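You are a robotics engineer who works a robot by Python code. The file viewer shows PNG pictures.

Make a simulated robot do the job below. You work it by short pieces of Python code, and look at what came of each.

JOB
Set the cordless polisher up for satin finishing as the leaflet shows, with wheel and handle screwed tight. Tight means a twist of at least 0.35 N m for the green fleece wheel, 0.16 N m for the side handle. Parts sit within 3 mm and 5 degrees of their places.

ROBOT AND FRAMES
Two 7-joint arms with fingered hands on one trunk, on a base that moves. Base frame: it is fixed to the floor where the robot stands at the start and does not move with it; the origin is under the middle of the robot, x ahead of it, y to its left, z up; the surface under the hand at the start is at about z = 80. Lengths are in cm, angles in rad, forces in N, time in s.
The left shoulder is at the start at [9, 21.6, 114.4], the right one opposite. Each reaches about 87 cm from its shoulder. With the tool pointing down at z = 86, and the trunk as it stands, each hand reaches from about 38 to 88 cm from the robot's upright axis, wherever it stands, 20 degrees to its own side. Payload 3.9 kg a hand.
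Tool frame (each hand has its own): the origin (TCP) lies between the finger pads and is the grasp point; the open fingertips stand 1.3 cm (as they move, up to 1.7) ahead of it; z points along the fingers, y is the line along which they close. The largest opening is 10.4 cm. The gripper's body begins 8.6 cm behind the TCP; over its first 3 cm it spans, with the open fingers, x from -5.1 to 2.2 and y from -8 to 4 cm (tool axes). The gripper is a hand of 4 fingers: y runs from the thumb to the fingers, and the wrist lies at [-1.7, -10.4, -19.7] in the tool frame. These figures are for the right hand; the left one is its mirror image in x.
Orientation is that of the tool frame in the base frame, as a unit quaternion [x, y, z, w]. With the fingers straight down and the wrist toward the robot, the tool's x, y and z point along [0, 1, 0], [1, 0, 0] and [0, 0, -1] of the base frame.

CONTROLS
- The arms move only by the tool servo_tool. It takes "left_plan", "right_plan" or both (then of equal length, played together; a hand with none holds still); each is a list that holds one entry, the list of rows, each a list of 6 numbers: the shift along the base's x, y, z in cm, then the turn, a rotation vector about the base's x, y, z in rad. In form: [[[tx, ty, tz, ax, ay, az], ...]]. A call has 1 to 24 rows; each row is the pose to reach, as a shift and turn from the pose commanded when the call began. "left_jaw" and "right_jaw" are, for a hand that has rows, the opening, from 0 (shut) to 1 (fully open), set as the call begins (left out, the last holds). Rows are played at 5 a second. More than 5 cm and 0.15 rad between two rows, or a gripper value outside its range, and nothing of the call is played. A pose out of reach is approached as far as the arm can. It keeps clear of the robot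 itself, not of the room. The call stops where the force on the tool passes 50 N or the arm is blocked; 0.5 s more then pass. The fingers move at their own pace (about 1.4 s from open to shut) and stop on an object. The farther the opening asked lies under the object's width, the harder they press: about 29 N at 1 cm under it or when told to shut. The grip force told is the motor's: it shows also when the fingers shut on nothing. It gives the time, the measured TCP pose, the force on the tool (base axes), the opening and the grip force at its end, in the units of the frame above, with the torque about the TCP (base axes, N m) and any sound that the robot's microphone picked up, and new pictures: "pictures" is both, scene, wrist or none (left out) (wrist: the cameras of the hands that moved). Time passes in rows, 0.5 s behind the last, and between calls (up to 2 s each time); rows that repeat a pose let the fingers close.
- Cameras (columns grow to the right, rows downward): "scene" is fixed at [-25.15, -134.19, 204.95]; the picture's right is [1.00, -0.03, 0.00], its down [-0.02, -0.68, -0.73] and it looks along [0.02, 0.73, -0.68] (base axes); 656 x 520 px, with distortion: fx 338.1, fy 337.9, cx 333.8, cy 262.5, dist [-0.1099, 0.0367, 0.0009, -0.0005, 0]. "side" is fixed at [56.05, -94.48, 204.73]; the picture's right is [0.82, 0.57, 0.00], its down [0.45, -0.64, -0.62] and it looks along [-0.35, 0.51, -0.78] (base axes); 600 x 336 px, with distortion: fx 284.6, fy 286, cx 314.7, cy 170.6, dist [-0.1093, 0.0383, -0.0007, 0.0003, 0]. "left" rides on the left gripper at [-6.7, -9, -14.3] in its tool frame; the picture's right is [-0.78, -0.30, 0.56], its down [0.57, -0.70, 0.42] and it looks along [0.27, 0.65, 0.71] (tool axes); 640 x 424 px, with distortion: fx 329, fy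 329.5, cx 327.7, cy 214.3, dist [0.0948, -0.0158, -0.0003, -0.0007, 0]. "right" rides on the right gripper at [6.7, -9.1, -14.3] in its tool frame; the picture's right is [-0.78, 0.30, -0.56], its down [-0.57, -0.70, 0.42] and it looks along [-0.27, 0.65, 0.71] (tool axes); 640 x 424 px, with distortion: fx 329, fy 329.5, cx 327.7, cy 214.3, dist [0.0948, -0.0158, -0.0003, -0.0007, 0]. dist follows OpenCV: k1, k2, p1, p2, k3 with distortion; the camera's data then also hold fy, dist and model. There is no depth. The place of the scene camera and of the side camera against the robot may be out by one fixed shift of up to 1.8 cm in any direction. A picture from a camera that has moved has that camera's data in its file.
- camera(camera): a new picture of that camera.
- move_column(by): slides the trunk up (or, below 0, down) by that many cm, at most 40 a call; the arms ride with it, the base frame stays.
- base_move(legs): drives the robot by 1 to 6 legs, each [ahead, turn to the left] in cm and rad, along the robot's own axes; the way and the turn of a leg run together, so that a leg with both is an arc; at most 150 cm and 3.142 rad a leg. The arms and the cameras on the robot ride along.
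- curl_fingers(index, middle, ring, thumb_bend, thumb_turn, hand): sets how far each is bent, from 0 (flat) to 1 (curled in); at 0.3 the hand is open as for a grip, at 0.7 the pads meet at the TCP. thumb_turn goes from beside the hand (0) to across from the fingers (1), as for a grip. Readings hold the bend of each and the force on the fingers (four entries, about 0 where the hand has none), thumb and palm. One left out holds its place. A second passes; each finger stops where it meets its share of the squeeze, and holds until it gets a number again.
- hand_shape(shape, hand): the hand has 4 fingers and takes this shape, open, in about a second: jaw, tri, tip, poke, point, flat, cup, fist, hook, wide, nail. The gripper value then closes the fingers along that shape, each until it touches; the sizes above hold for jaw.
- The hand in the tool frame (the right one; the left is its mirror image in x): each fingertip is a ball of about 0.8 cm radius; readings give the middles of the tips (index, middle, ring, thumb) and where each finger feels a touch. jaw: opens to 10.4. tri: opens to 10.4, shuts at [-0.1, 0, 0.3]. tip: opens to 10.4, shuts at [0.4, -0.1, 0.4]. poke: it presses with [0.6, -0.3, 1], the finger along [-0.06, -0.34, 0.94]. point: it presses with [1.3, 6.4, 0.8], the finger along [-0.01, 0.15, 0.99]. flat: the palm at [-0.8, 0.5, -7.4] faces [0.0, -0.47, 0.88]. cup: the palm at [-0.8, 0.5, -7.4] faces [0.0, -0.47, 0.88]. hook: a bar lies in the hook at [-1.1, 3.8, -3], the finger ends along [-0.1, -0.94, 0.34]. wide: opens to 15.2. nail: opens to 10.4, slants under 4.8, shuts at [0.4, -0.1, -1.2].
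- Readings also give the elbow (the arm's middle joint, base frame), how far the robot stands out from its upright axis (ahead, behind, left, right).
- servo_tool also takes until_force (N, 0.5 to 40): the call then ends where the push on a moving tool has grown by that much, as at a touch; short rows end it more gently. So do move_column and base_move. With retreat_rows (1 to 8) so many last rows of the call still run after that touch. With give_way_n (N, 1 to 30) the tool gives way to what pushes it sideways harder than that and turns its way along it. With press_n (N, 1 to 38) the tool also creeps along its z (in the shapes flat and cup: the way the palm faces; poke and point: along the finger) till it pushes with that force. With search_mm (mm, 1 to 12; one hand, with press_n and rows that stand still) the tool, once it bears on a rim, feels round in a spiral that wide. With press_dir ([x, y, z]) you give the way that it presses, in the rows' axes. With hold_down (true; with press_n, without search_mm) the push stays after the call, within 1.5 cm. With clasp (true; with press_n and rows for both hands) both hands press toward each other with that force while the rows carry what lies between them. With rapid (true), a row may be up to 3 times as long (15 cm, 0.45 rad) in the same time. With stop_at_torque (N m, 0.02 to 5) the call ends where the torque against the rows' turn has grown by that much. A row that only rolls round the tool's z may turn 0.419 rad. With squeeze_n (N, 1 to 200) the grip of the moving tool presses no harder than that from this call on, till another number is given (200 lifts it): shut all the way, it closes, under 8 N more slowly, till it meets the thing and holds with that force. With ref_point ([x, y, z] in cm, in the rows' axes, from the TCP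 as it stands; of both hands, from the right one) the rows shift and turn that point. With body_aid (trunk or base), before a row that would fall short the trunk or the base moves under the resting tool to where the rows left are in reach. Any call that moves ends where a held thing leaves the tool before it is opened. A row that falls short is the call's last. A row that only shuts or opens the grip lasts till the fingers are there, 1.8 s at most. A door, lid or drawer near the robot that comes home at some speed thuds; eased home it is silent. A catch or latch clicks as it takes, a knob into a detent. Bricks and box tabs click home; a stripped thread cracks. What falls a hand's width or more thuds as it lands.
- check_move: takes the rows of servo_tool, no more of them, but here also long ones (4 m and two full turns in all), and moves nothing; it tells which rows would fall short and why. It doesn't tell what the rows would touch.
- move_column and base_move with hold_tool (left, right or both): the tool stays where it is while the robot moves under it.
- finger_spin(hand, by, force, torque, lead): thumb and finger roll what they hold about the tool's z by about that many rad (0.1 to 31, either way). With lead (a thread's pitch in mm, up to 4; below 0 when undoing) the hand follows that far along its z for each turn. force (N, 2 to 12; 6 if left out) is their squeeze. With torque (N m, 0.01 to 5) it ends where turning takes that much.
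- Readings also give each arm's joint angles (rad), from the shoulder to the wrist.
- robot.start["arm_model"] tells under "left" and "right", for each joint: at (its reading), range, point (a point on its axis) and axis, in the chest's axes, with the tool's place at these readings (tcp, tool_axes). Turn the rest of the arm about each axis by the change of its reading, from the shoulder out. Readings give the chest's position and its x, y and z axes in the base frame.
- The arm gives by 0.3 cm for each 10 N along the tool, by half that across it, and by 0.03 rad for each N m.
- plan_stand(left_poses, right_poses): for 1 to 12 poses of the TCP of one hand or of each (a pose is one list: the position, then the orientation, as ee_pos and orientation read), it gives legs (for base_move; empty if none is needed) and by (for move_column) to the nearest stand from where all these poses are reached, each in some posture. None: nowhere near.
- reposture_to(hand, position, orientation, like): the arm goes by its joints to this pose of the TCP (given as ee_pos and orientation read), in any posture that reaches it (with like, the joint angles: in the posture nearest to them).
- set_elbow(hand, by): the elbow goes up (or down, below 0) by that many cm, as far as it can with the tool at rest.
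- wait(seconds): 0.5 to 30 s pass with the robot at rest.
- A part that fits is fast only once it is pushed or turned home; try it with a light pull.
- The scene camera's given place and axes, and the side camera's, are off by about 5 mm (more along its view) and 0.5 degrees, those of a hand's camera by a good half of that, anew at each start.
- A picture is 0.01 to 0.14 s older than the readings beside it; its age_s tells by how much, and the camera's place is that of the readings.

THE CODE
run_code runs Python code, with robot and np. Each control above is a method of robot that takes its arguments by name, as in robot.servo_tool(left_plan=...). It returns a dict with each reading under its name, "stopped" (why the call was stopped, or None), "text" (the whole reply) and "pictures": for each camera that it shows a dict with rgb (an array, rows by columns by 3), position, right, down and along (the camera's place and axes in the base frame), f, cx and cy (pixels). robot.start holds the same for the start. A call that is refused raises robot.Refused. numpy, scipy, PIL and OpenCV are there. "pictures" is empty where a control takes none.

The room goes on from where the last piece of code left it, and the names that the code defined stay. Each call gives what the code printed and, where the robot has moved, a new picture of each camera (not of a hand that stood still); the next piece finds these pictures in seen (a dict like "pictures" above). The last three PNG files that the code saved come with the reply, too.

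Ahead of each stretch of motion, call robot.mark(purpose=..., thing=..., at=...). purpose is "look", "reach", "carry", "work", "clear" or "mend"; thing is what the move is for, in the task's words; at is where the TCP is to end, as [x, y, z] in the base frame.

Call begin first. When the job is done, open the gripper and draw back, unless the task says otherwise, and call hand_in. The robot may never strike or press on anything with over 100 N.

Request:
begin()

```text
The code runs in /workdir/runs/start0.
clock: 0.0
left_ee_pos: [60.64, 0.41, 111.28]
left_orientation: [0.707, 0.707, -0.001, 0.001]
left_force: [-0.2, -0.6, -0.1]
left_wrist_torque: [0.01, -0.03, 0.02]
left_opening: 10.35
left_grasp_force: 0.0
left_shape: jaw
left_bend: [0.3, 0.3, 0.3, 0.3, 0.98]
left_finger forces: [0.0, 0.0, 0.0, 0.0, 0.0, 0.1]
left_fingertips: [[-1.08, 5.89, 0.36], [1.09, 6.02, 0.43], [3.55, 6.03, 0.04], [-0.05, -5.98, 0.11]]
left_joint angles: [1.702, 0.819, -1.075, 1.424, -1.888, 1.525, -2.192]
left_elbow: [34.87, 31.54, 122.55]
right_ee_pos: [41.61, -41.8, 111.06]
right_orientation: [0.707, 0.707, 0.0, -0.001]
right_force: [0.1, 0.2, -0.2]
right_wrist_torque: [-0.02, -0.01, -0.01]
right_opening: 10.36
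right_grasp_force: 0.0
right_shape: jaw
right_bend: [0.3, 0.3, 0.3, 0.3, 0.98]
right_finger forces: [0.0, 0.0, 0.1, 0.0, 0.1, 0.1]
right_fingertips: [[1.26, 5.92, 0.26], [-1.07, 6.09, 0.48], [-3.49, 5.97, 0.06], [0.02, -6.02, 0.09]]
right_joint angles: [0.051, 1.176, 0.742, 2.288, 1.382, -1.864, 0.454]
right_elbow: [10.38, -49.64, 102.98]
trunk travel left (down, up): [-57.5, 36.5]
robot x, y, heading: [-0.03, -0.06, 0.002]
stands out: [68.4, 23.5, 38.9, 57.2]
chest position: [-0.12, 0.09, 112.16]
chest axes: [[1.0, 0.0, -0.0002], [0.0, 1.0, 0.0001], [0.0002, -0.0001, 1.0]]
at 0 s; pictures: scene, right, left, side
```

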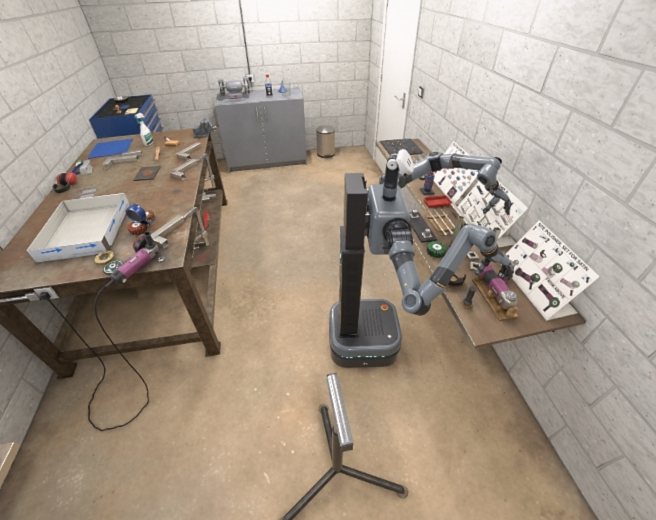

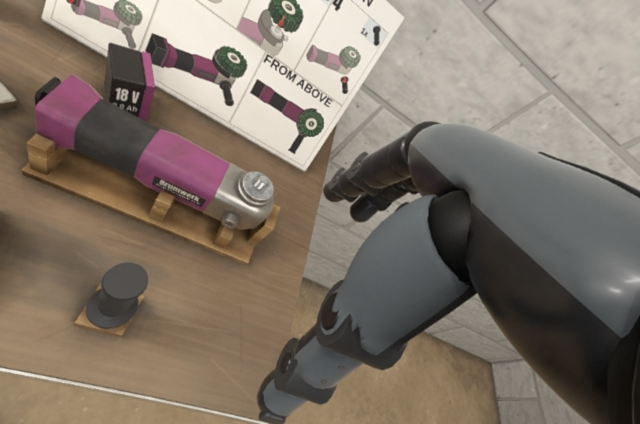

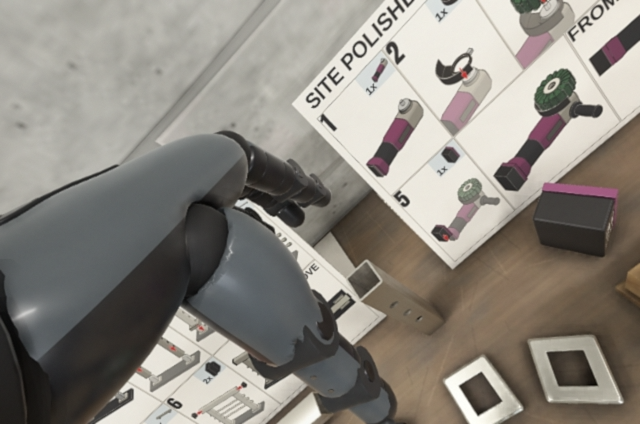

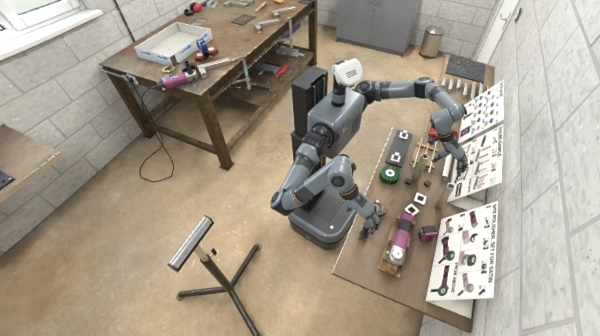

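```python
from PIL import Image
import cv2, os, json
print(os.getcwd(), os.listdir('.'))
print(robot.start.keys())
P=robot.start['pictures']
for k,v in P.items():
    print(k,{a:(b if a!='rgb' else b.shape) for a,b in v.items()})
def crop(p,box,s,name):
    im=Image.fromarray(p['rgb'] if isinstance(p,dict) else p).crop(box)
    im=im.resize((int(im.width*s),int(im.height*s)),Image.LANCZOS); im.save(name)
crop(P['scene'],(400,130,600,350),5,'a.png')
crop(P['side'],(330,80,520,320),5,'b.png')
crop(P['left'],(290,0,640,280),3.5,'c.png')
print(robot.start['arm_model'])
```

```text
/workdir/runs/start0 ['now.json', '.link', '.new', '.mark', '.shown', 'printed.txt', 'pics']
dict_keys(['stopped', 'text', 'clock', 'left_ee_pos', 'left_orientation', 'left_force', 'left_wrist_torque', 'left_opening', 'left_grasp_force', 'left_shape', 'left_bend', 'left_finger forces', 'left_fingertips', 'left_joint angles', 'left_elbow', 'right_ee_pos', 'right_orientation', 'right_force', 'right_wrist_torque', 'right_opening', 'right_grasp_force', 'right_shape', 'right_bend', 'right_finger forces', 'right_fingertips', 'right_joint angles', 'right_elbow', 'trunk travel left (down, up)', 'robot x, y, heading', 'stands out', 'chest position', 'chest axes', 'pictures', 'arm_model'])
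scene {'position': array([ -25.15, -134.19,  204.95]), 'right': array([ 0.9996, -0.0268,  0.    ]), 'down': array([-0.0182, -0.6801, -0.7329]), 'along': array([ 0.0196,  0.7326, -0.6803]), 'f': 338.1, 'cx': 333.8, 'cy': 262.5, 'fy': 337.9, 'dist': array([-0.1099,  0.0367,  0.0009, -0.0005,  0.    ]), 'model': 'radial', 'age_s': 0.054, 'rgb': (520, 656, 3)}
right {'position': array([ 32.69, -35.13, 125.35]), 'right': array([ 0.2981, -0.7754,  0.5568]), 'down': array([-0.7021, -0.5733, -0.4223]), 'along': array([ 0.6466, -0.265 , -0.7153]), 'f': 329.0, 'cx': 327.7, 'cy': 214.3, 'fy': 329.5, 'dist': array([ 0.0948, -0.0158, -0.0003, -0.0007,  0.    ]), 'model': 'radial', 'age_s': 0.045, 'rgb': (424, 640, 3)}
left {'position': array([ 51.56,  -6.14, 125.62]), 'right': array([-0.2966, -0.7745, -0.5588]), 'down': array([-0.7005,  0.5742, -0.424 ]), 'along': array([ 0.6492,  0.2657, -0.7127]), 'f': 329.0, 'cx': 327.7, 'cy': 214.3, 'fy': 329.5, 'dist': array([ 0.0948, -0.0158, -0.0003, -0.0007,  0.    ]), 'model': 'radial', 'age_s': 0.036, 'rgb': (424, 640, 3)}
side {'position': array([ 56.05, -94.48, 204.73]), 'right': array([0.8227, 0.5685, 0.    ]), 'down': array([ 0.4453, -0.6445, -0.6215]), 'along': array([-0.3533,  0.5113, -0.7834]), 'f': 284.6, 'cx': 314.7, 'cy': 170.6, 'fy': 286.0, 'dist': array([-0.1093,  0.0383, -0.0007,  0.0003,  0.    ]), 'model': 'radial', 'age_s': 0.064, 'rgb': (336, 600, 3)}
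{'left': {'at': [1.70222, 0.81856, -1.07495, 1.42401, -1.88757, 1.52542, -2.19213], 'range': [[-1.15192, 2.96706], [-0.40143, 2.56563], [-2.56563, 2.56563], [0.03491, 2.51327], [-2.86234, 2.86234], [-2.00713, 2.00713], [-3.00197, 3.00197]], 'point': [[6.98, 15.37, 0.01], [9.02, 21.63, 2.23], [16.49, 25.45, 4.44], [35.02, 31.71, 10.44], [42.76, 24.54, 14.49], [50.16, 2.13, 18.76], [53.47, 2.13, 14.36]], 'axis': [[0.0001, -0.9554, -0.2954], [-0.1312, -0.2929, 0.9471], [-0.861, -0.4399, -0.2553], [0.3492, -0.1463, -0.9256], [-0.4918, 0.8122, -0.3139], [0.6492, 0.5822, 0.4895], [-0.602, -0.0001, 0.7985]], 'slides': [False, False, False, False, False, False, False], 'tcp': [60.61, 0.45, -0.9], 'tool_axes': [[-0.0002, 1.0, -0.0001], [1.0, 0.0002, 0.0002], [0.0002, -0.0001, -1.0]]}, 'right': {'at': [0.05131, 1.17653, 0.74229, 2.28882, 1.38178, -1.86471, 0.45396], 'range': [[-1.15192, 2.96706], [-0.40143, 2.56563], [-2.56563, 2.56563], [0.03491, 2.51327], [-2.86234, 2.86234], [-2.00713, 2.00713], [-3.00197, 3.00197]], 'point': [[6.98, -15.34, 0.01], [7.09, -22.29, 0.01], [7.37, -30.3, -3.31], [10.15, -49.72, -9.1], [17.2, -47.7, -0.5], [31.24, -43.49, 18.48], [34.55, -43.5, 14.09]], 'axis': [[-0.0001, -0.9553, 0.2956], [-0.9987, -0.0151, -0.0491], [0.0328, -0.9231, -0.3832], [-0.7042, -0.2934, 0.6466], [0.5125, 0.4201, 0.7489], [0.3503, -0.8986, 0.2643], [0.6019, -0.0003, -0.7986]], 'slides': [False, False, False, False, False, False, False], 'tcp': [41.68, -41.82, -1.17], 'tool_axes': [[-0.0001, 1.0, -0.0004], [1.0, 0.0001, 0.0001], [0.0001, -0.0004, -1.0]]}}
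at 0 s; pictures: a.png, b.png, c.png
```

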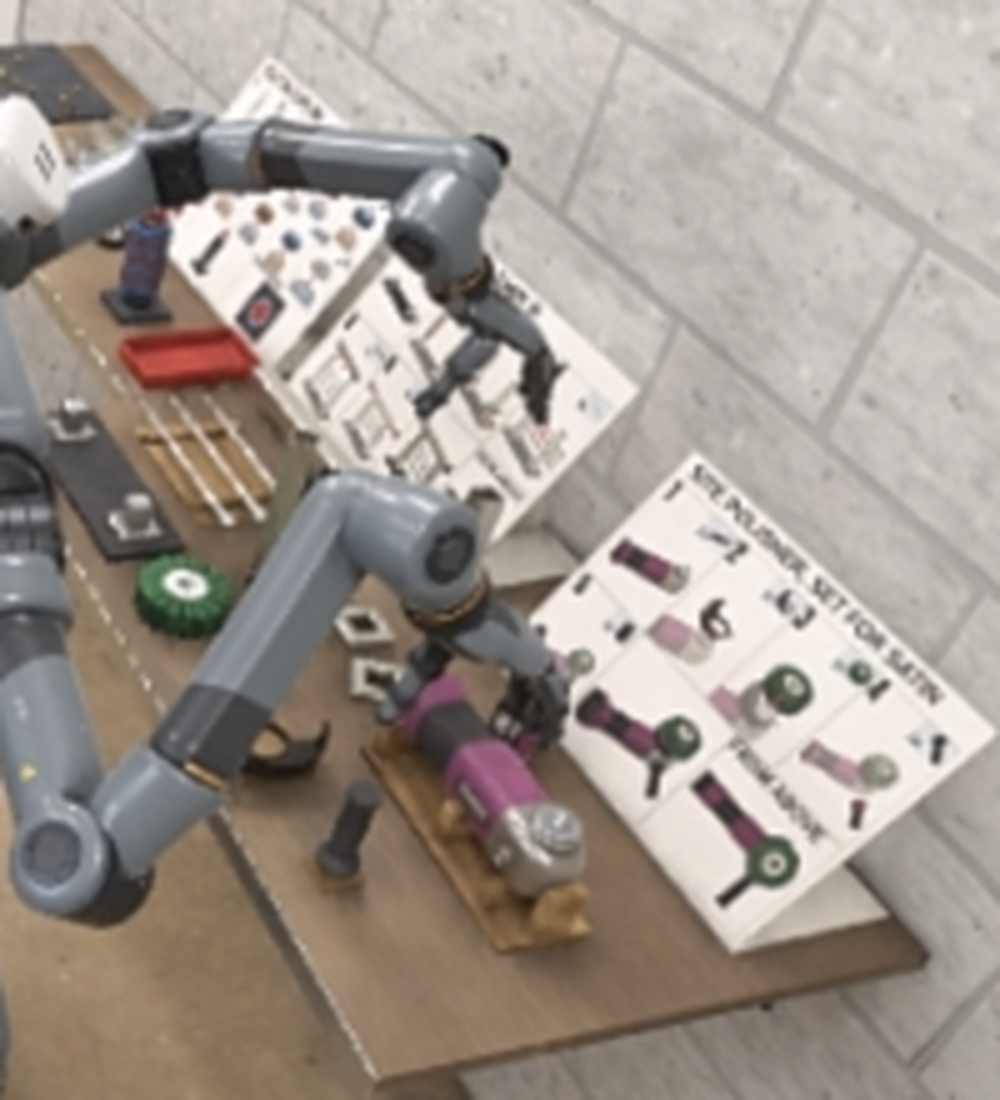

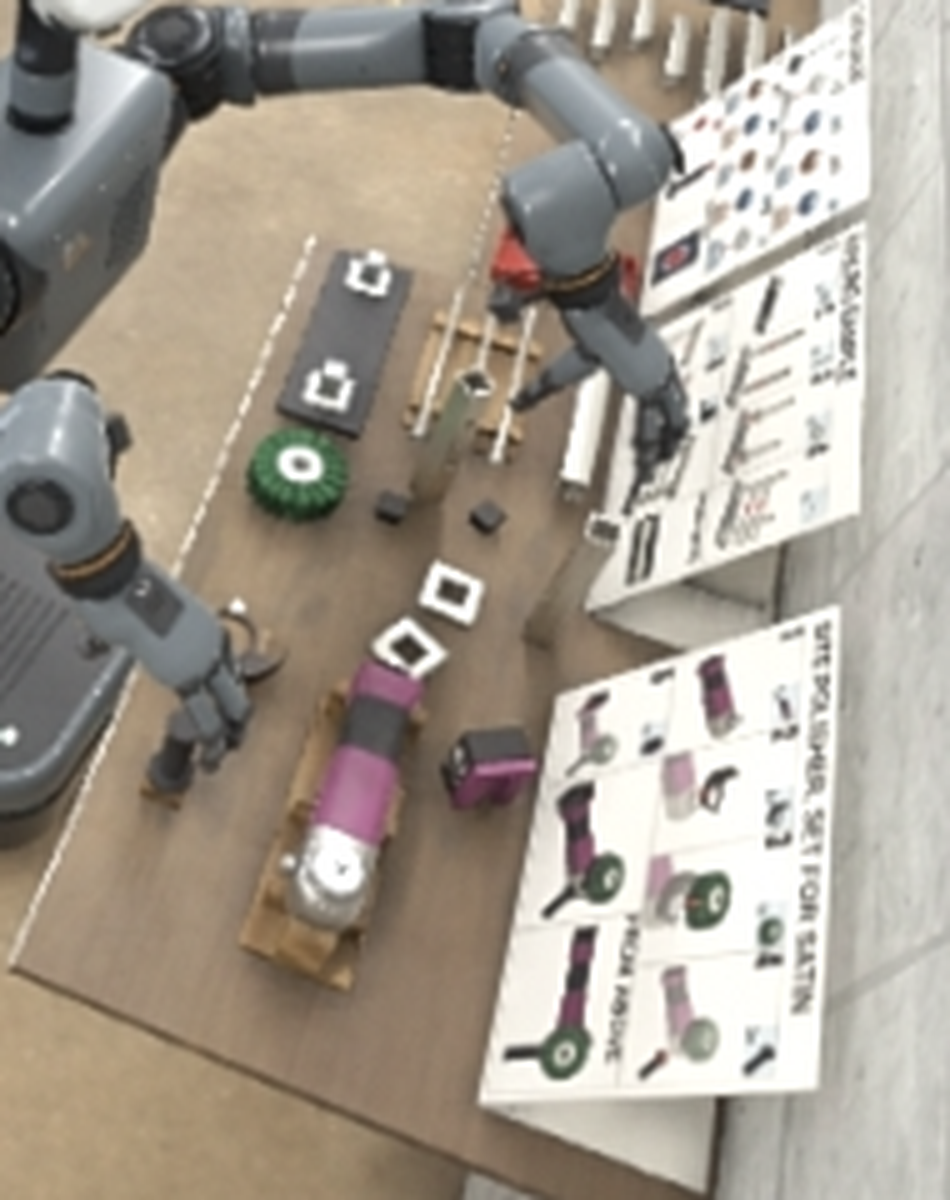

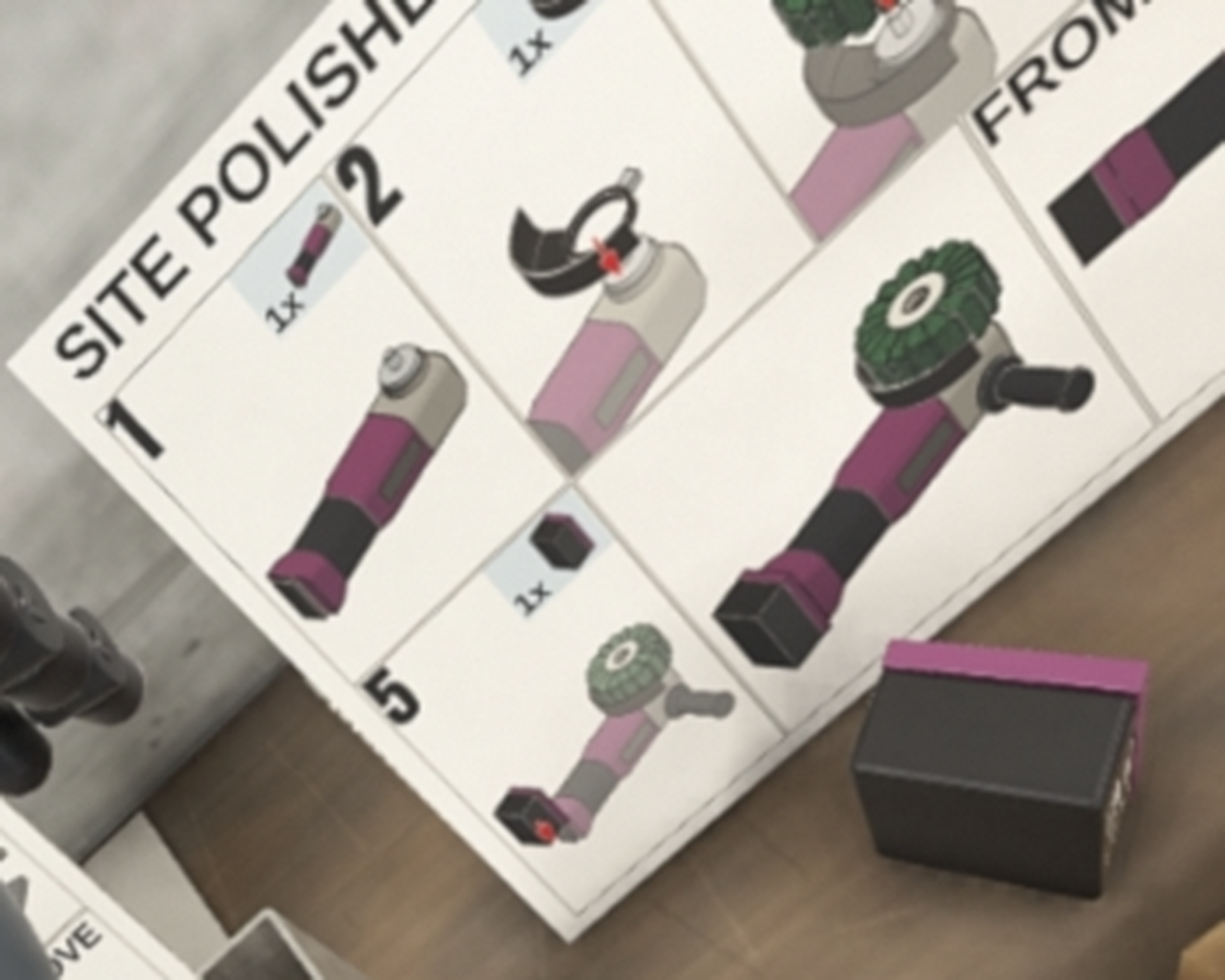

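```python
crop(P['right'],(0,40,320,340),4,'a.png')
crop(P['right'],(30,0,420,180),3.5,'b.png')
crop(P['right'],(190,140,300,270),8,'c.png')
print(os.listdir('pics'))
```

```text
['001_scene.png', '001_right.png', '000_scene.png', '000_left.json', '001_right.json', '000_left.png', '000_scene.json', '001_side.png', '001_side.json', '000_right.png', '001_left.png', '001_left.json', '000_side.json', '001_scene.json', '000_right.json', '000_side.png']
at 0 s; pictures: a.png, b.png, c.png
```

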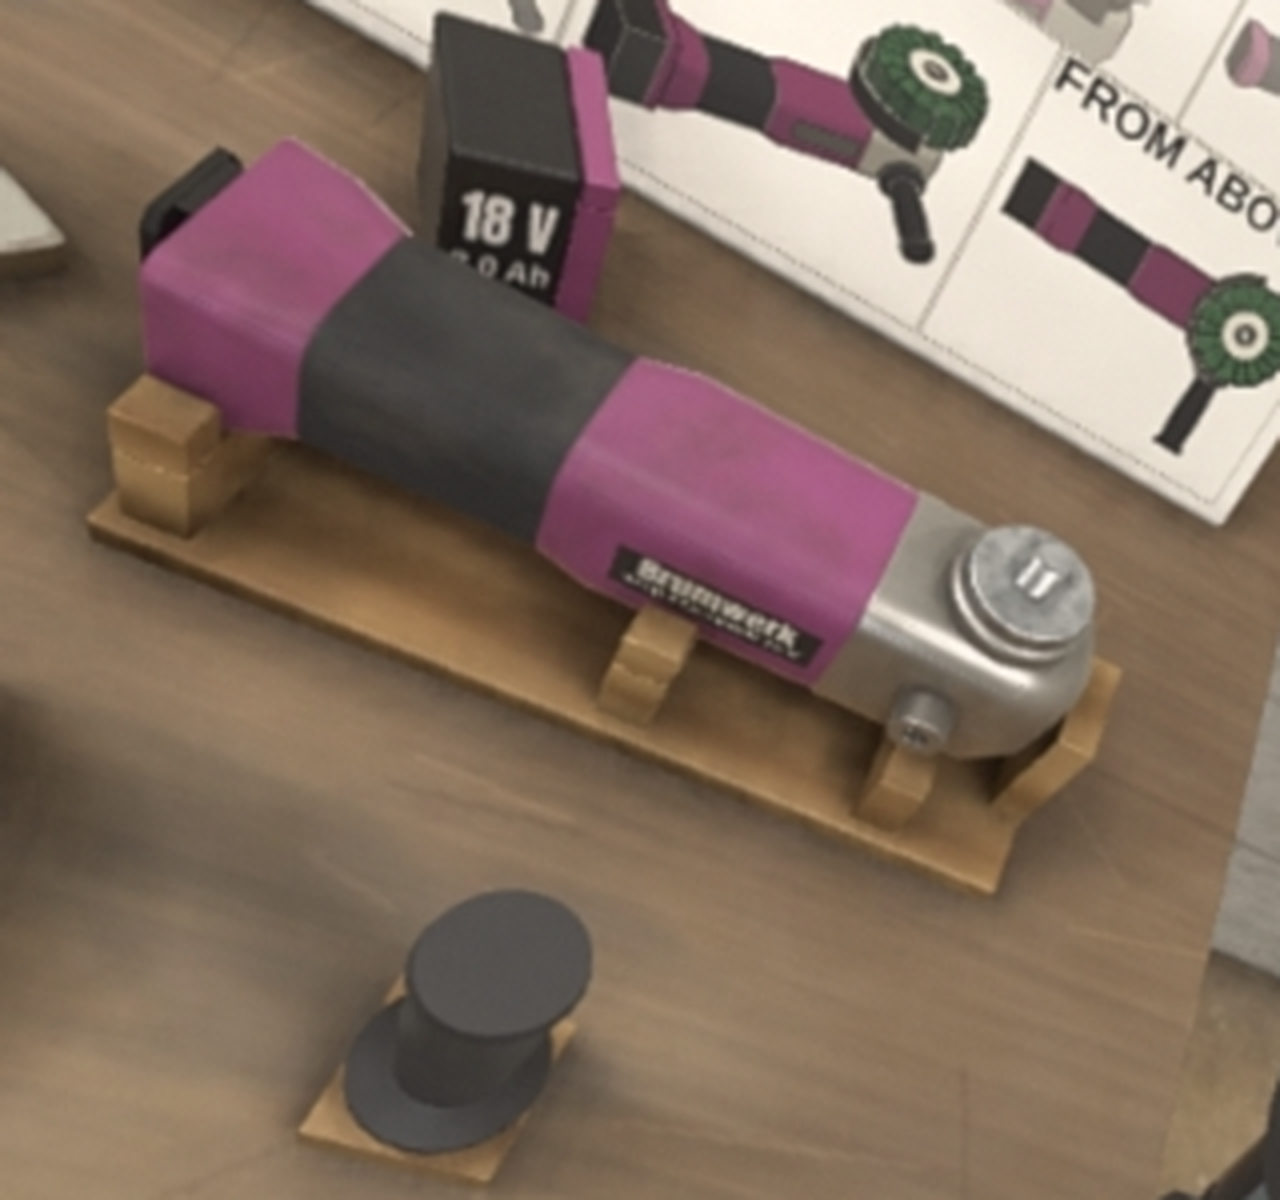

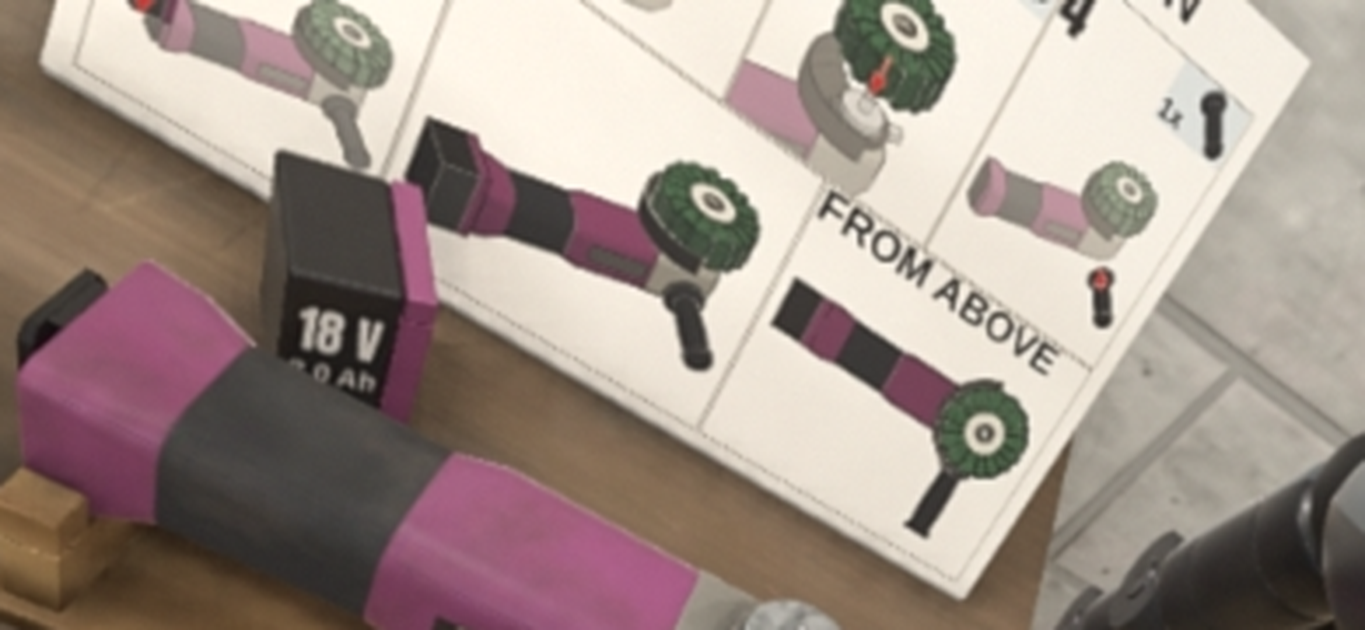

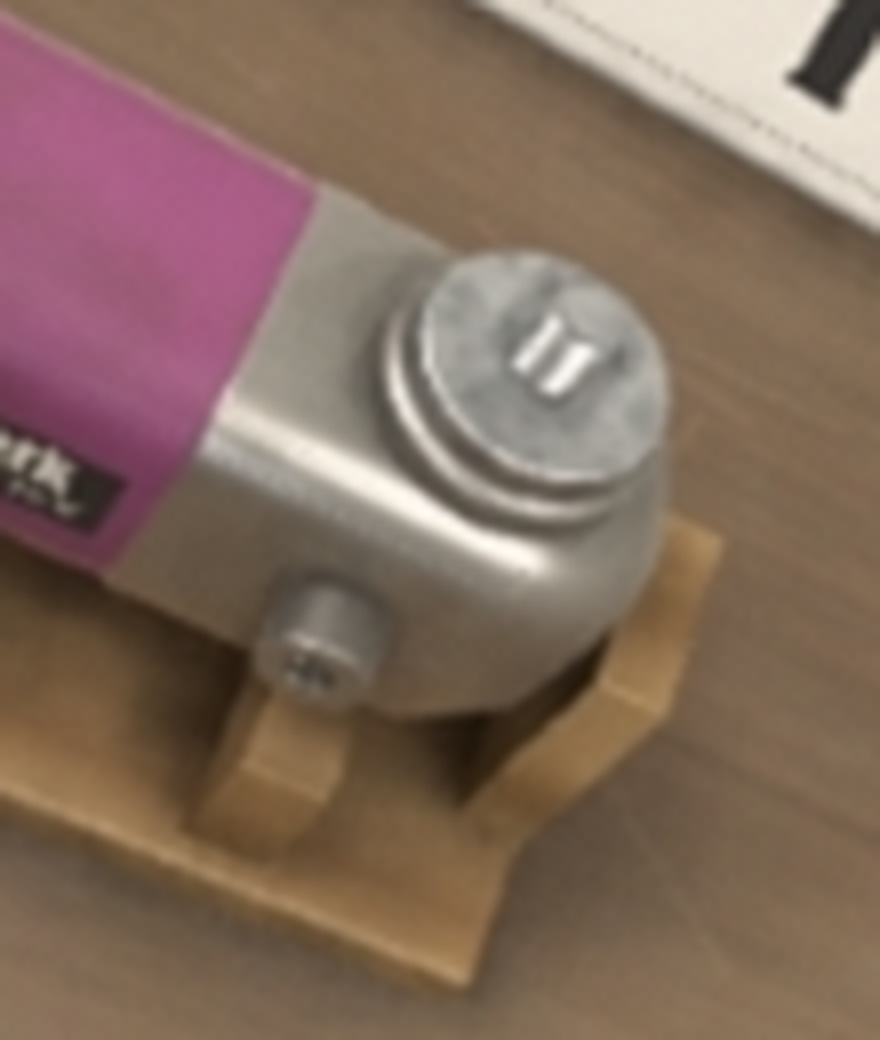

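```python
from scipy.spatial.transform import Rotation as Rot
from scipy.optimize import least_squares
np.set_printoptions(precision=2,suppress=True,linewidth=160)
def K(p): return np.array([[p['f'],0,p['cx']],[0,p['fy'],p['cy']],[0,0,1.]])
def Rm(p): return np.array([p['right'],p['down'],p['along']])
def ray(p,u,v):
    n=cv2.undistortPointsIter(np.array([[[u,v]]],float),K(p),np.array(p['dist']),None,None,(3,50,1e-9))[0,0]
    d=Rm(p).T@np.array([n[0],n[1],1]); return np.array(p['position'],float),d/np.linalg.norm(d)
def proj(p,X):
    X=np.atleast_2d(np.array(X,float)); c=(X-p['position'])@Rm(p).T
    uv,_=cv2.projectPoints(c,np.zeros(3),np.zeros(3),K(p),np.array(p['dist'],float)); return uv[:,0]
def onz(p,u,v,z):
    o,d=ray(p,u,v); return o+d*(z-o[2])/d[2]
def tri(*obs):
    A=np.zeros((3,3));b=np.zeros(3);rs=[]
    for p,u,v in obs:
        o,d=ray(p,u,v);M=np.eye(3)-np.outer(d,d);A+=M;b+=M@o;rs.append((o,M))
    X=np.linalg.solve(A,b); return X,[round(float(np.linalg.norm(M@(X-o))),2) for o,M in rs]
P0=P
S,D,L,R=P['scene'],P['side'],P['left'],P['right']
def sc(x,y): return (S,400+x/5-.4,130+y/5-.4)
def sd(x,y): return (D,330+x/5-.4,80+y/5-.4)
def ra(x,y): return (R,x/4-.375,40+y/4-.375)
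def lc(x,y): return (L,290+x/3.5-.36,y/3.5-.36)
print('spindle top',tri(sc(560,825),sd(342,868),ra(1048,558)))
print('base corner',tri(sc(500,950),sd(240,945),ra(995,888)))
print('base corner rear',tri(sc(362,752),ra(88,522)))
print('leaflet bottom right',tri(sc(735,950),sd(482,1102),ra(1222,522)))
print('leaflet bottom left',tri(sd(557,693),lc(570,942)))
print('leaflet top left',tri(sc(695,452),sd(838,605),lc(8,362)))
print('leaflet top right',tri(sc(995,730),sd(818,1087),(R,30+1310/3.5,63/3.5)))
print('wheel',tri(sc(184,582),sd(300,464)))
print('handle top',tri(sc(362,795),ra(500,962)))
print('table corner',tri(sc(378,1080),sd(12,968)))
print('boss',tri(sc(503,857),sd(285,862),ra(915,735)))
print('batt corner',tri(lc(1147,662),ra(618,185),sd(530,770)))
```

```text
spindle top (array([ 58.75, -37.37,  93.35]), [0.64, 0.45, 0.82])
base corner (array([ 54.64, -43.01,  82.  ]), [0.54, 0.62, 0.68])
base corner rear (array([ 50.19, -16.53,  81.53]), [0.61, 0.61])
leaflet bottom right (array([ 77.79, -43.74,  81.52]), [0.3, 0.4, 0.18])
leaflet bottom left (array([69.74, -3.27, 82.15]), [0.43, 0.43])
leaflet top left (array([ 83.9 ,  -0.46, 107.55]), [0.47, 0.38, 0.12])
leaflet top right (array([ 92.28, -40.77, 107.04]), [0.61, 0.46, 0.24])
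wheel (array([35.72,  6.06, 85.15]), [0.51, 0.51])
handle top (array([ 41.78, -32.42,  92.47]), [0.63, 0.63])
table corner (array([ 38.62, -55.84,  80.91]), [0.45, 0.45])
boss (array([ 54.49, -37.29,  88.62]), [0.27, 0.4, 0.32])
batt corner (array([ 67.42, -19.16,  88.47]), [1.32, 1.16, 2.36])
at 0 s; pictures: none, as the robot has not moved
```

```python
BL=np.array([69.74,-3.27,82.15]);BR=np.array([77.79,-43.74,81.52]);TL=np.array([83.9,-0.46,107.55])
def rect(p,O,U,V,w,h):
    a,b=np.meshgrid(np.linspace(-0.03,1.03,w),np.linspace(-0.03,1.03,h))
    X=O+a[...,None]*U+b[...,None]*V
    uv=proj(p,X.reshape(-1,3)).reshape(h,w,2).astype(np.float32)
    return cv2.remap(p['rgb'],uv[...,0],uv[...,1],cv2.INTER_CUBIC)
for n,p in (('a',L),('b',R),('c',S)):
    Image.fromarray(rect(p,TL,BR-BL,BL-TL,1400,1000)).save(n+'.png')
```

```text
at 0 s; pictures: a.png, b.png, c.png
```

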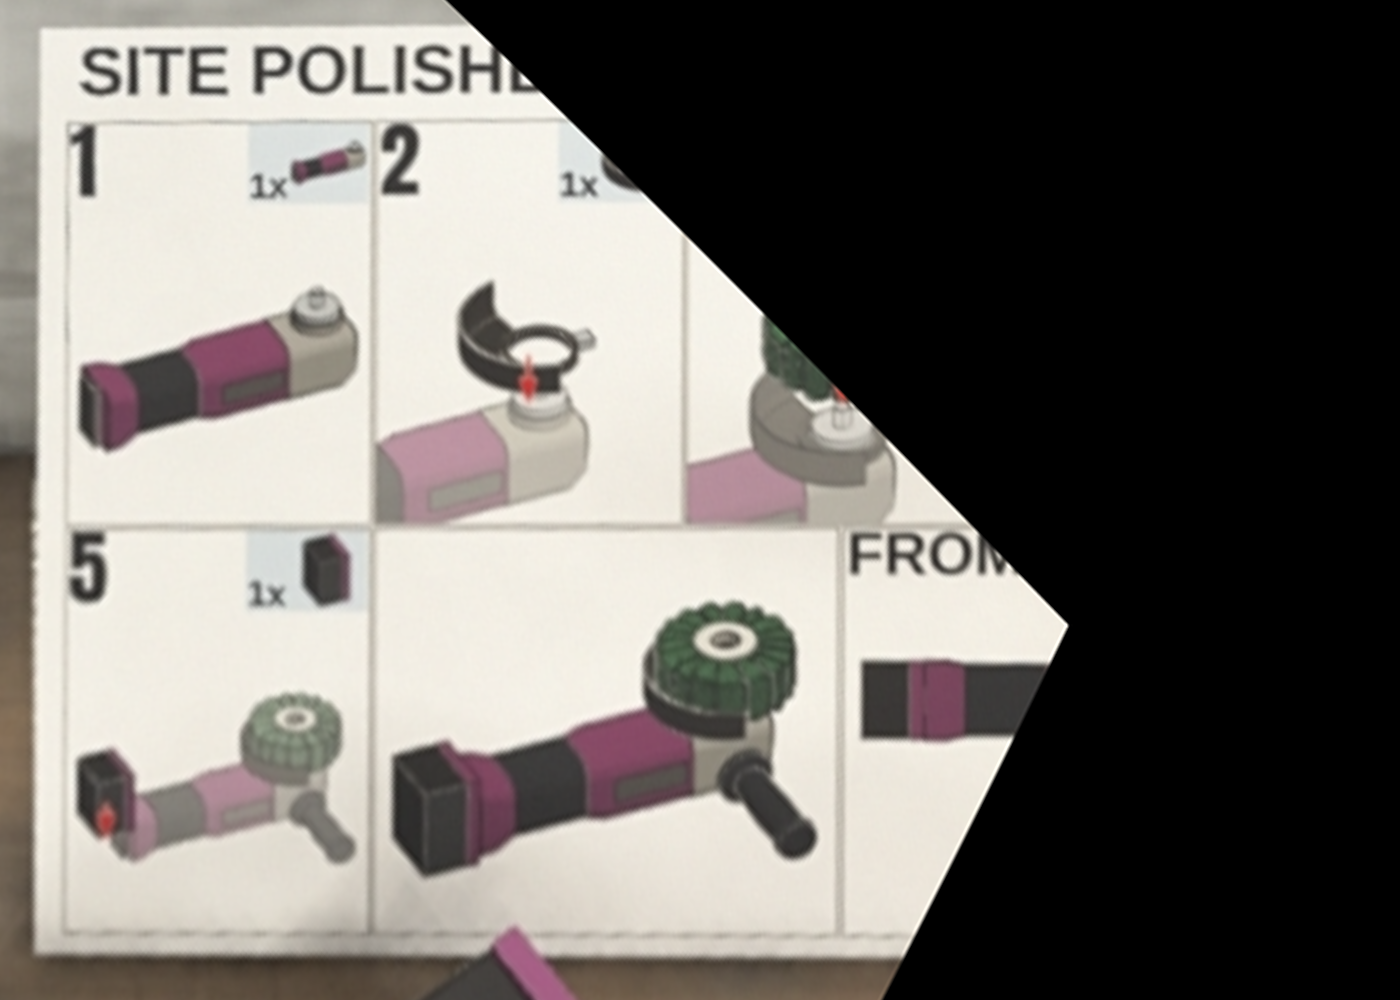

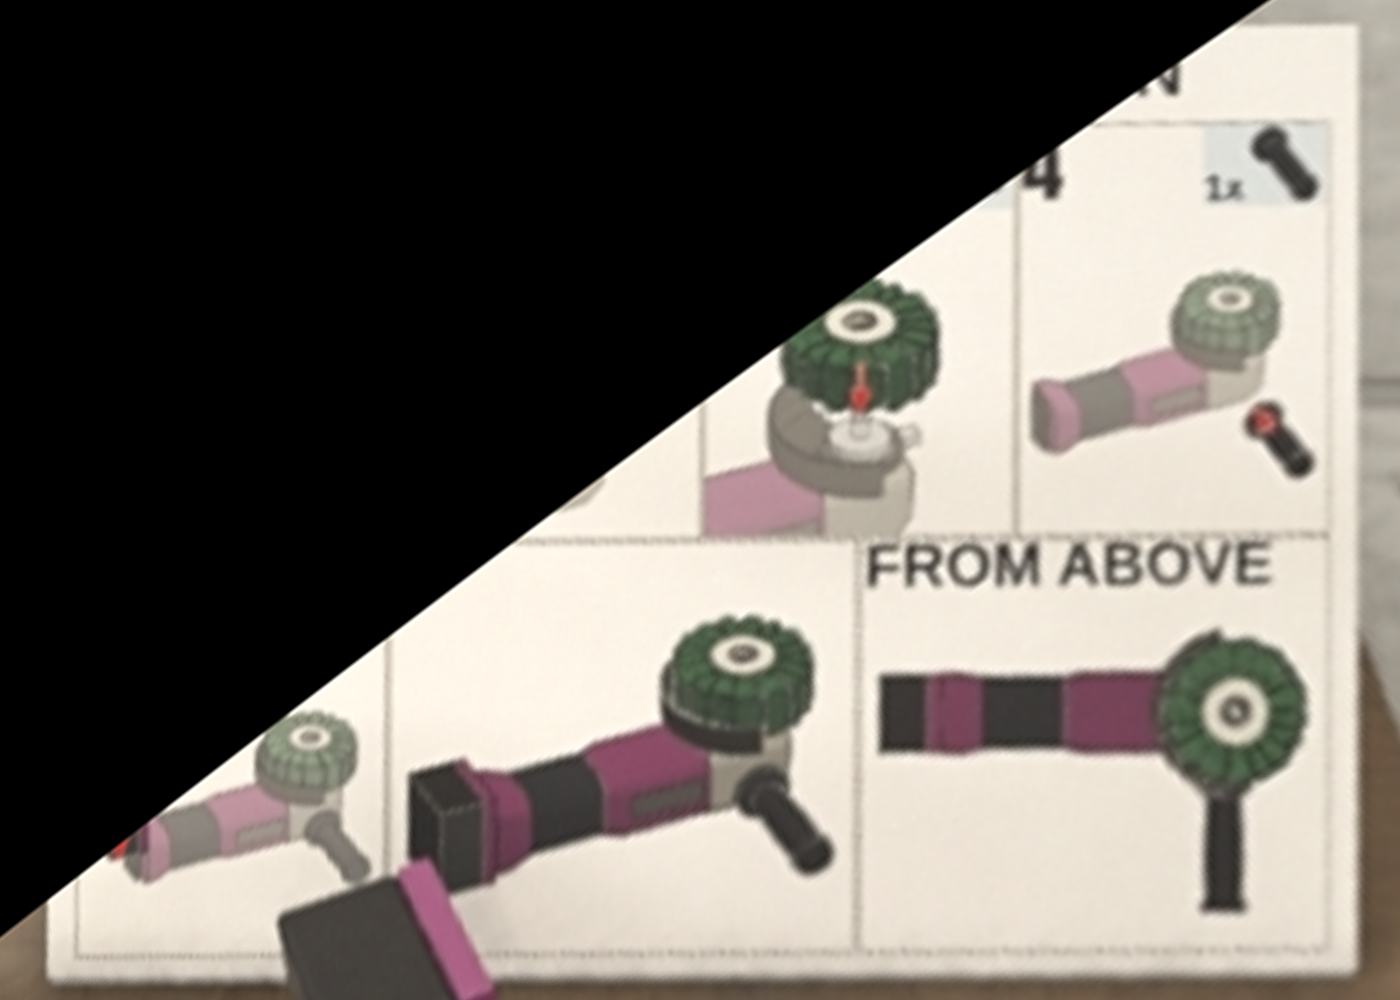

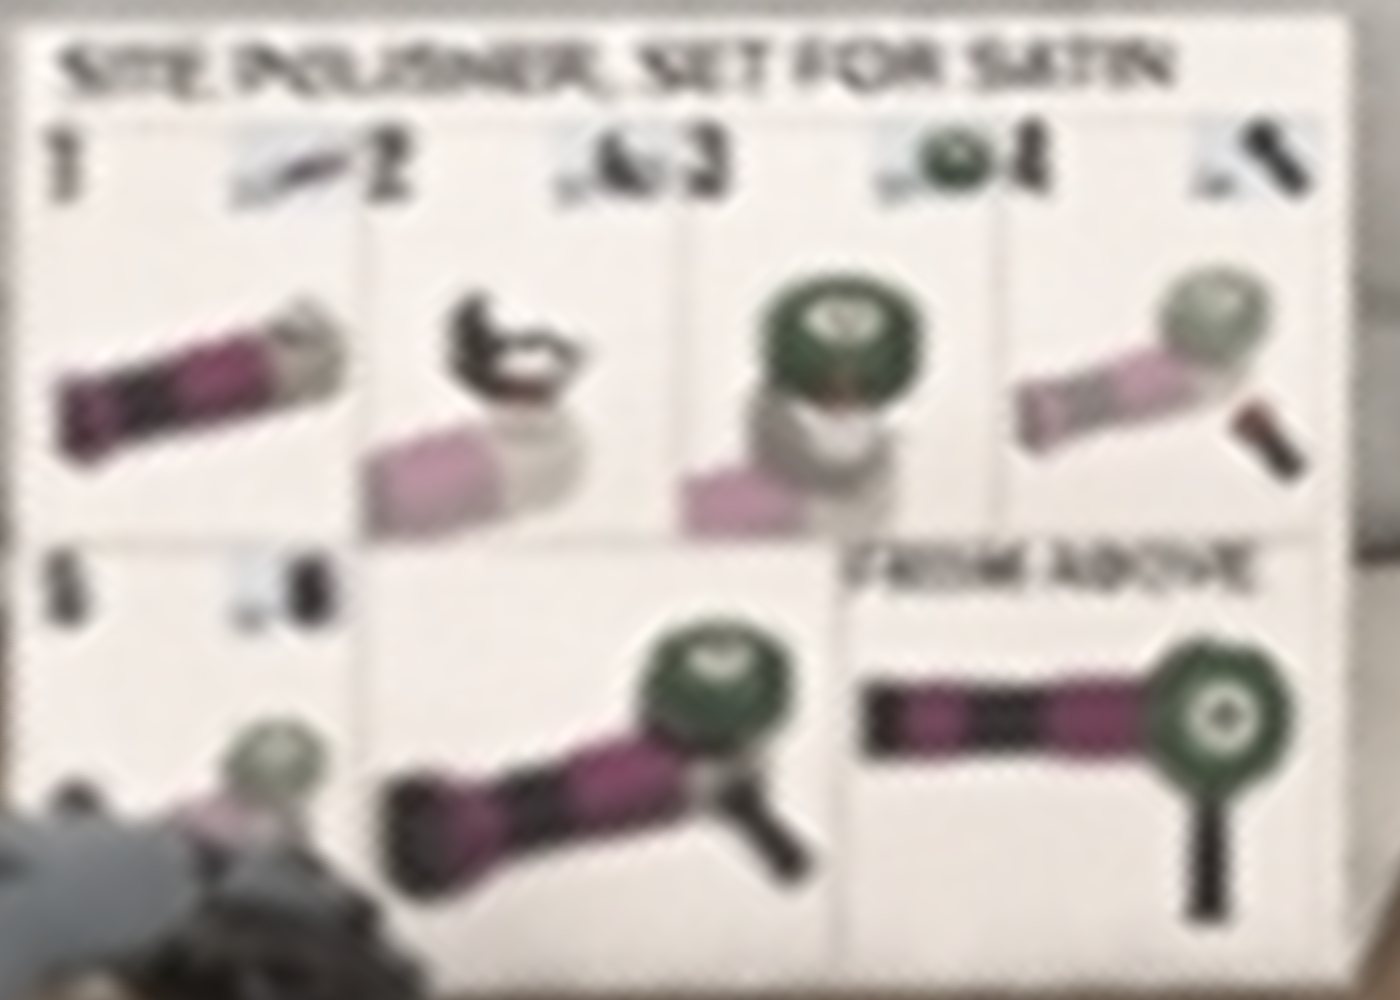

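```python
crop(S,(440,265,480,295),24,'a.png')
crop(D,(365,192,395,222),30,'b.png')
crop(L,(330,170,640,424),4,'c.png')
```

```text
at 0 s; pictures: a.png, b.png, c.png
```

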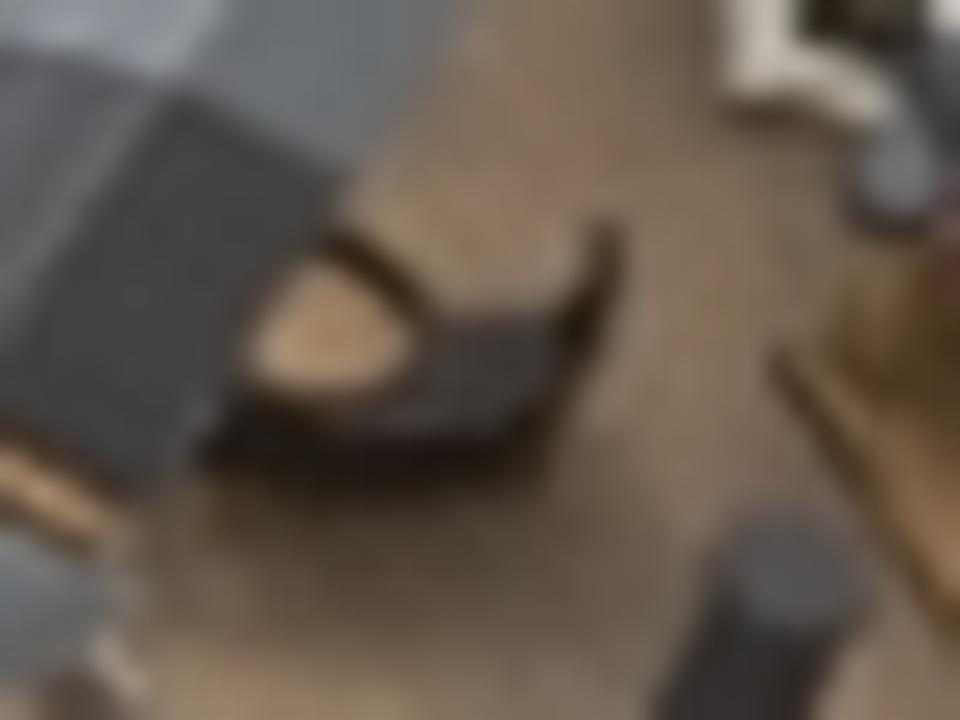

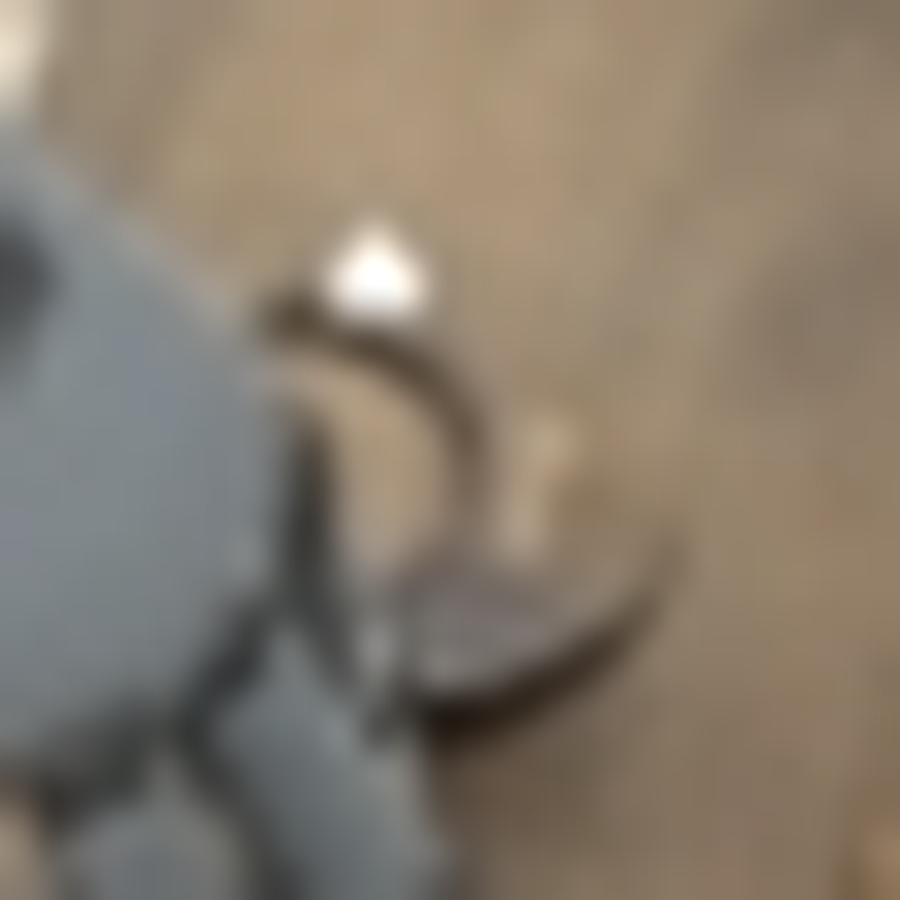

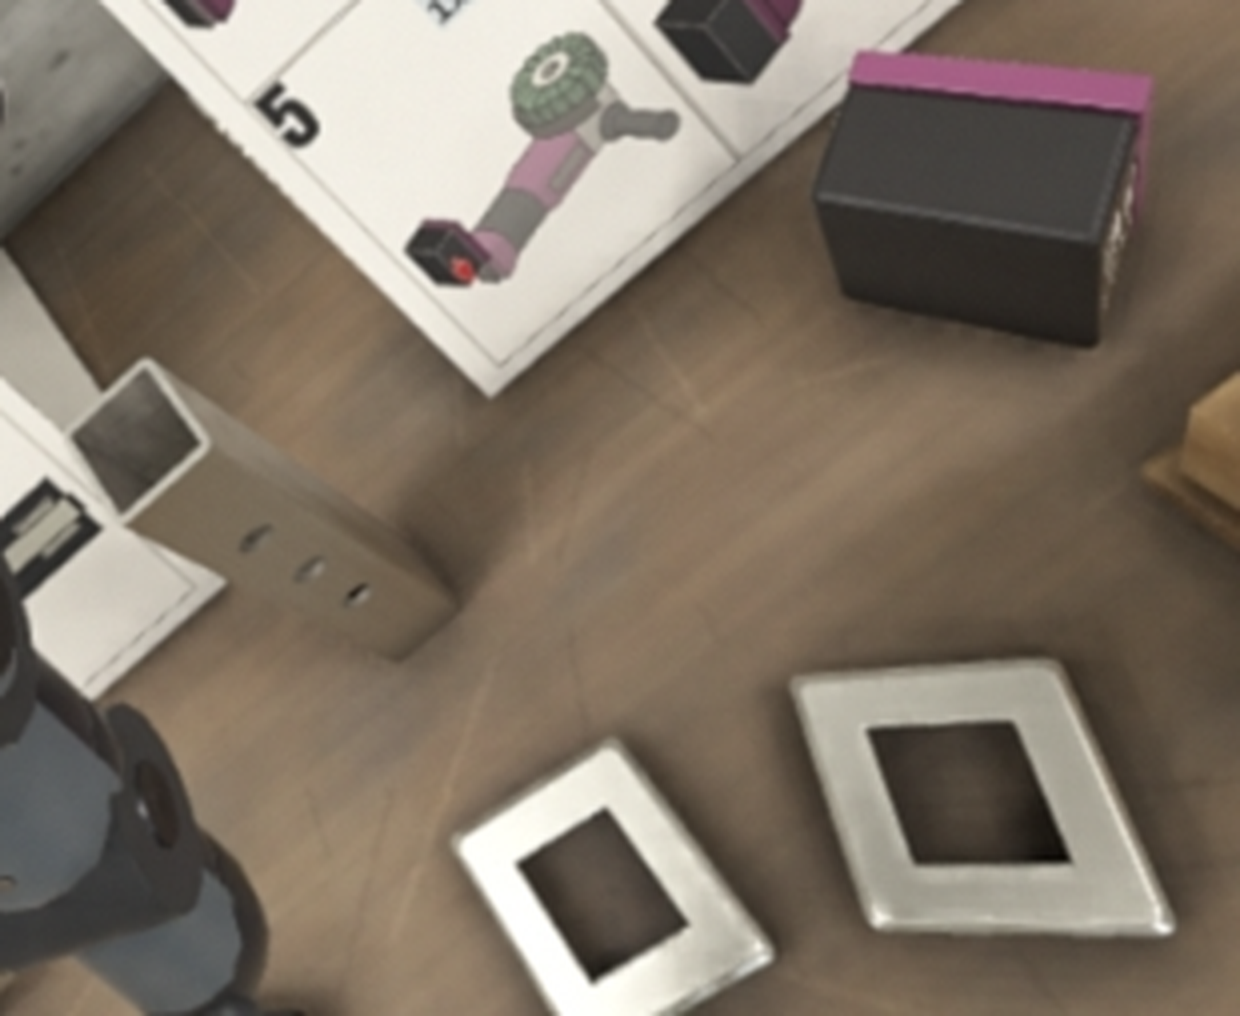

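```python
print('guard ring',tri((S,453.3,278.2),(D,376.2,207.2)))
print('guard horn',tri((S,440+610/24-.5,265+220/24-.5),(D,365+680/30-.5,192+530/30-.5)))
print('tab',onz(D,365+378/30-.5,192+275/30-.5,84))
AM=robot.start['arm_model']
def fk(hand,q,chest=None,full=False):
    m=AM[hand]; Rr=np.eye(3); t=np.zeros(3); pts=[];axs=[]
    for i in range(7):
        p=np.array(m['point'][i]);a=np.array(m['axis'][i]);a=a/np.linalg.norm(a)
        pts.append(Rr@p+t);axs.append(Rr@a)
        Ri=Rot.from_rotvec(a*(q[i]-m['at'][i])).as_matrix()
        t=Rr@(p-Ri@p)+t; Rr=Rr@Ri
    pos=Rr@np.array(m['tcp'])+t; T=Rr@np.array(m['tool_axes']).T
    if chest is None: chest=CH
    c,A=chest
    pos=A@pos+c;T=A@T
    if full: return pos,T,np.array(pts)@A.T+c,np.array(axs)@A.T
    return pos,T
def chest_of(r): return np.array(r['chest position']),np.array(r['chest axes']).T
CH=chest_of(robot.start)
for h in('left','right'):
    o=fk(h,robot.start[h+'_joint angles'],full=True);print(o[0],o[2])
print(robot.start['text'][-600:])
import inspect
print([a for a in dir(robot) if not a.startswith('_')])
```

```text
guard ring (array([ 39.42, -16.19,  82.61]), [0.22, 0.22])
guard horn (array([ 44.81, -16.11,  85.67]), [0.21, 0.21])
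tab [ 38.33 -13.65  84.  ]
[ 60.51   0.56 111.25] [[  6.86  15.46 112.17]
 [  8.9   21.72 114.39]
 [ 16.37  25.54 116.6 ]
 [ 34.9   31.81 122.59]
 [ 42.64  24.65 126.64]
 [ 50.06   2.24 130.9 ]
 [ 53.37   2.24 126.5 ]]
[ 41.58 -41.74 110.95] [[  6.86 -15.25 112.17]
 [  6.97 -22.2  112.17]
 [  7.25 -30.21 108.84]
 [ 10.02 -49.62 103.04]
 [ 17.08 -47.62 111.63]
 [ 31.15 -43.44 130.6 ]
 [ 34.45 -43.44 126.21]]
ight_opening: 10.36
right_grasp_force: 0.0
right_shape: jaw
right_bend: [0.3, 0.3, 0.3, 0.3, 0.98]
right_finger forces: [0.0, 0.0, 0.1, 0.0, 0.1, 0.1]
right_fingertips: [[1.26, 5.92, 0.26], [-1.07, 6.09, 0.48], [-3.49, 5.97, 0.06], [0.02, -6.02, 0.09]]
right_joint angles: [0.051, 1.176, 0.742, 2.288, 1.382, -1.864, 0.454]
right_elbow: [10.38, -49.64, 102.98]
trunk travel left (down, up): [-57.5, 36.5]
robot x, y, heading: [-0.03, -0.06, 0.002]
stands out: [68.4, 23.5, 38.9, 57.2]
chest position: [-0.12, 0.09, 112.16]
chest axes: [[1.0, 0.0, -0.0002], [0.0, 1.0, 0.0001], [0.0002, -0.0001, 1.0]]
['Refused', 'start']
at 0 s; pictures: none, as the robot has not moved
```

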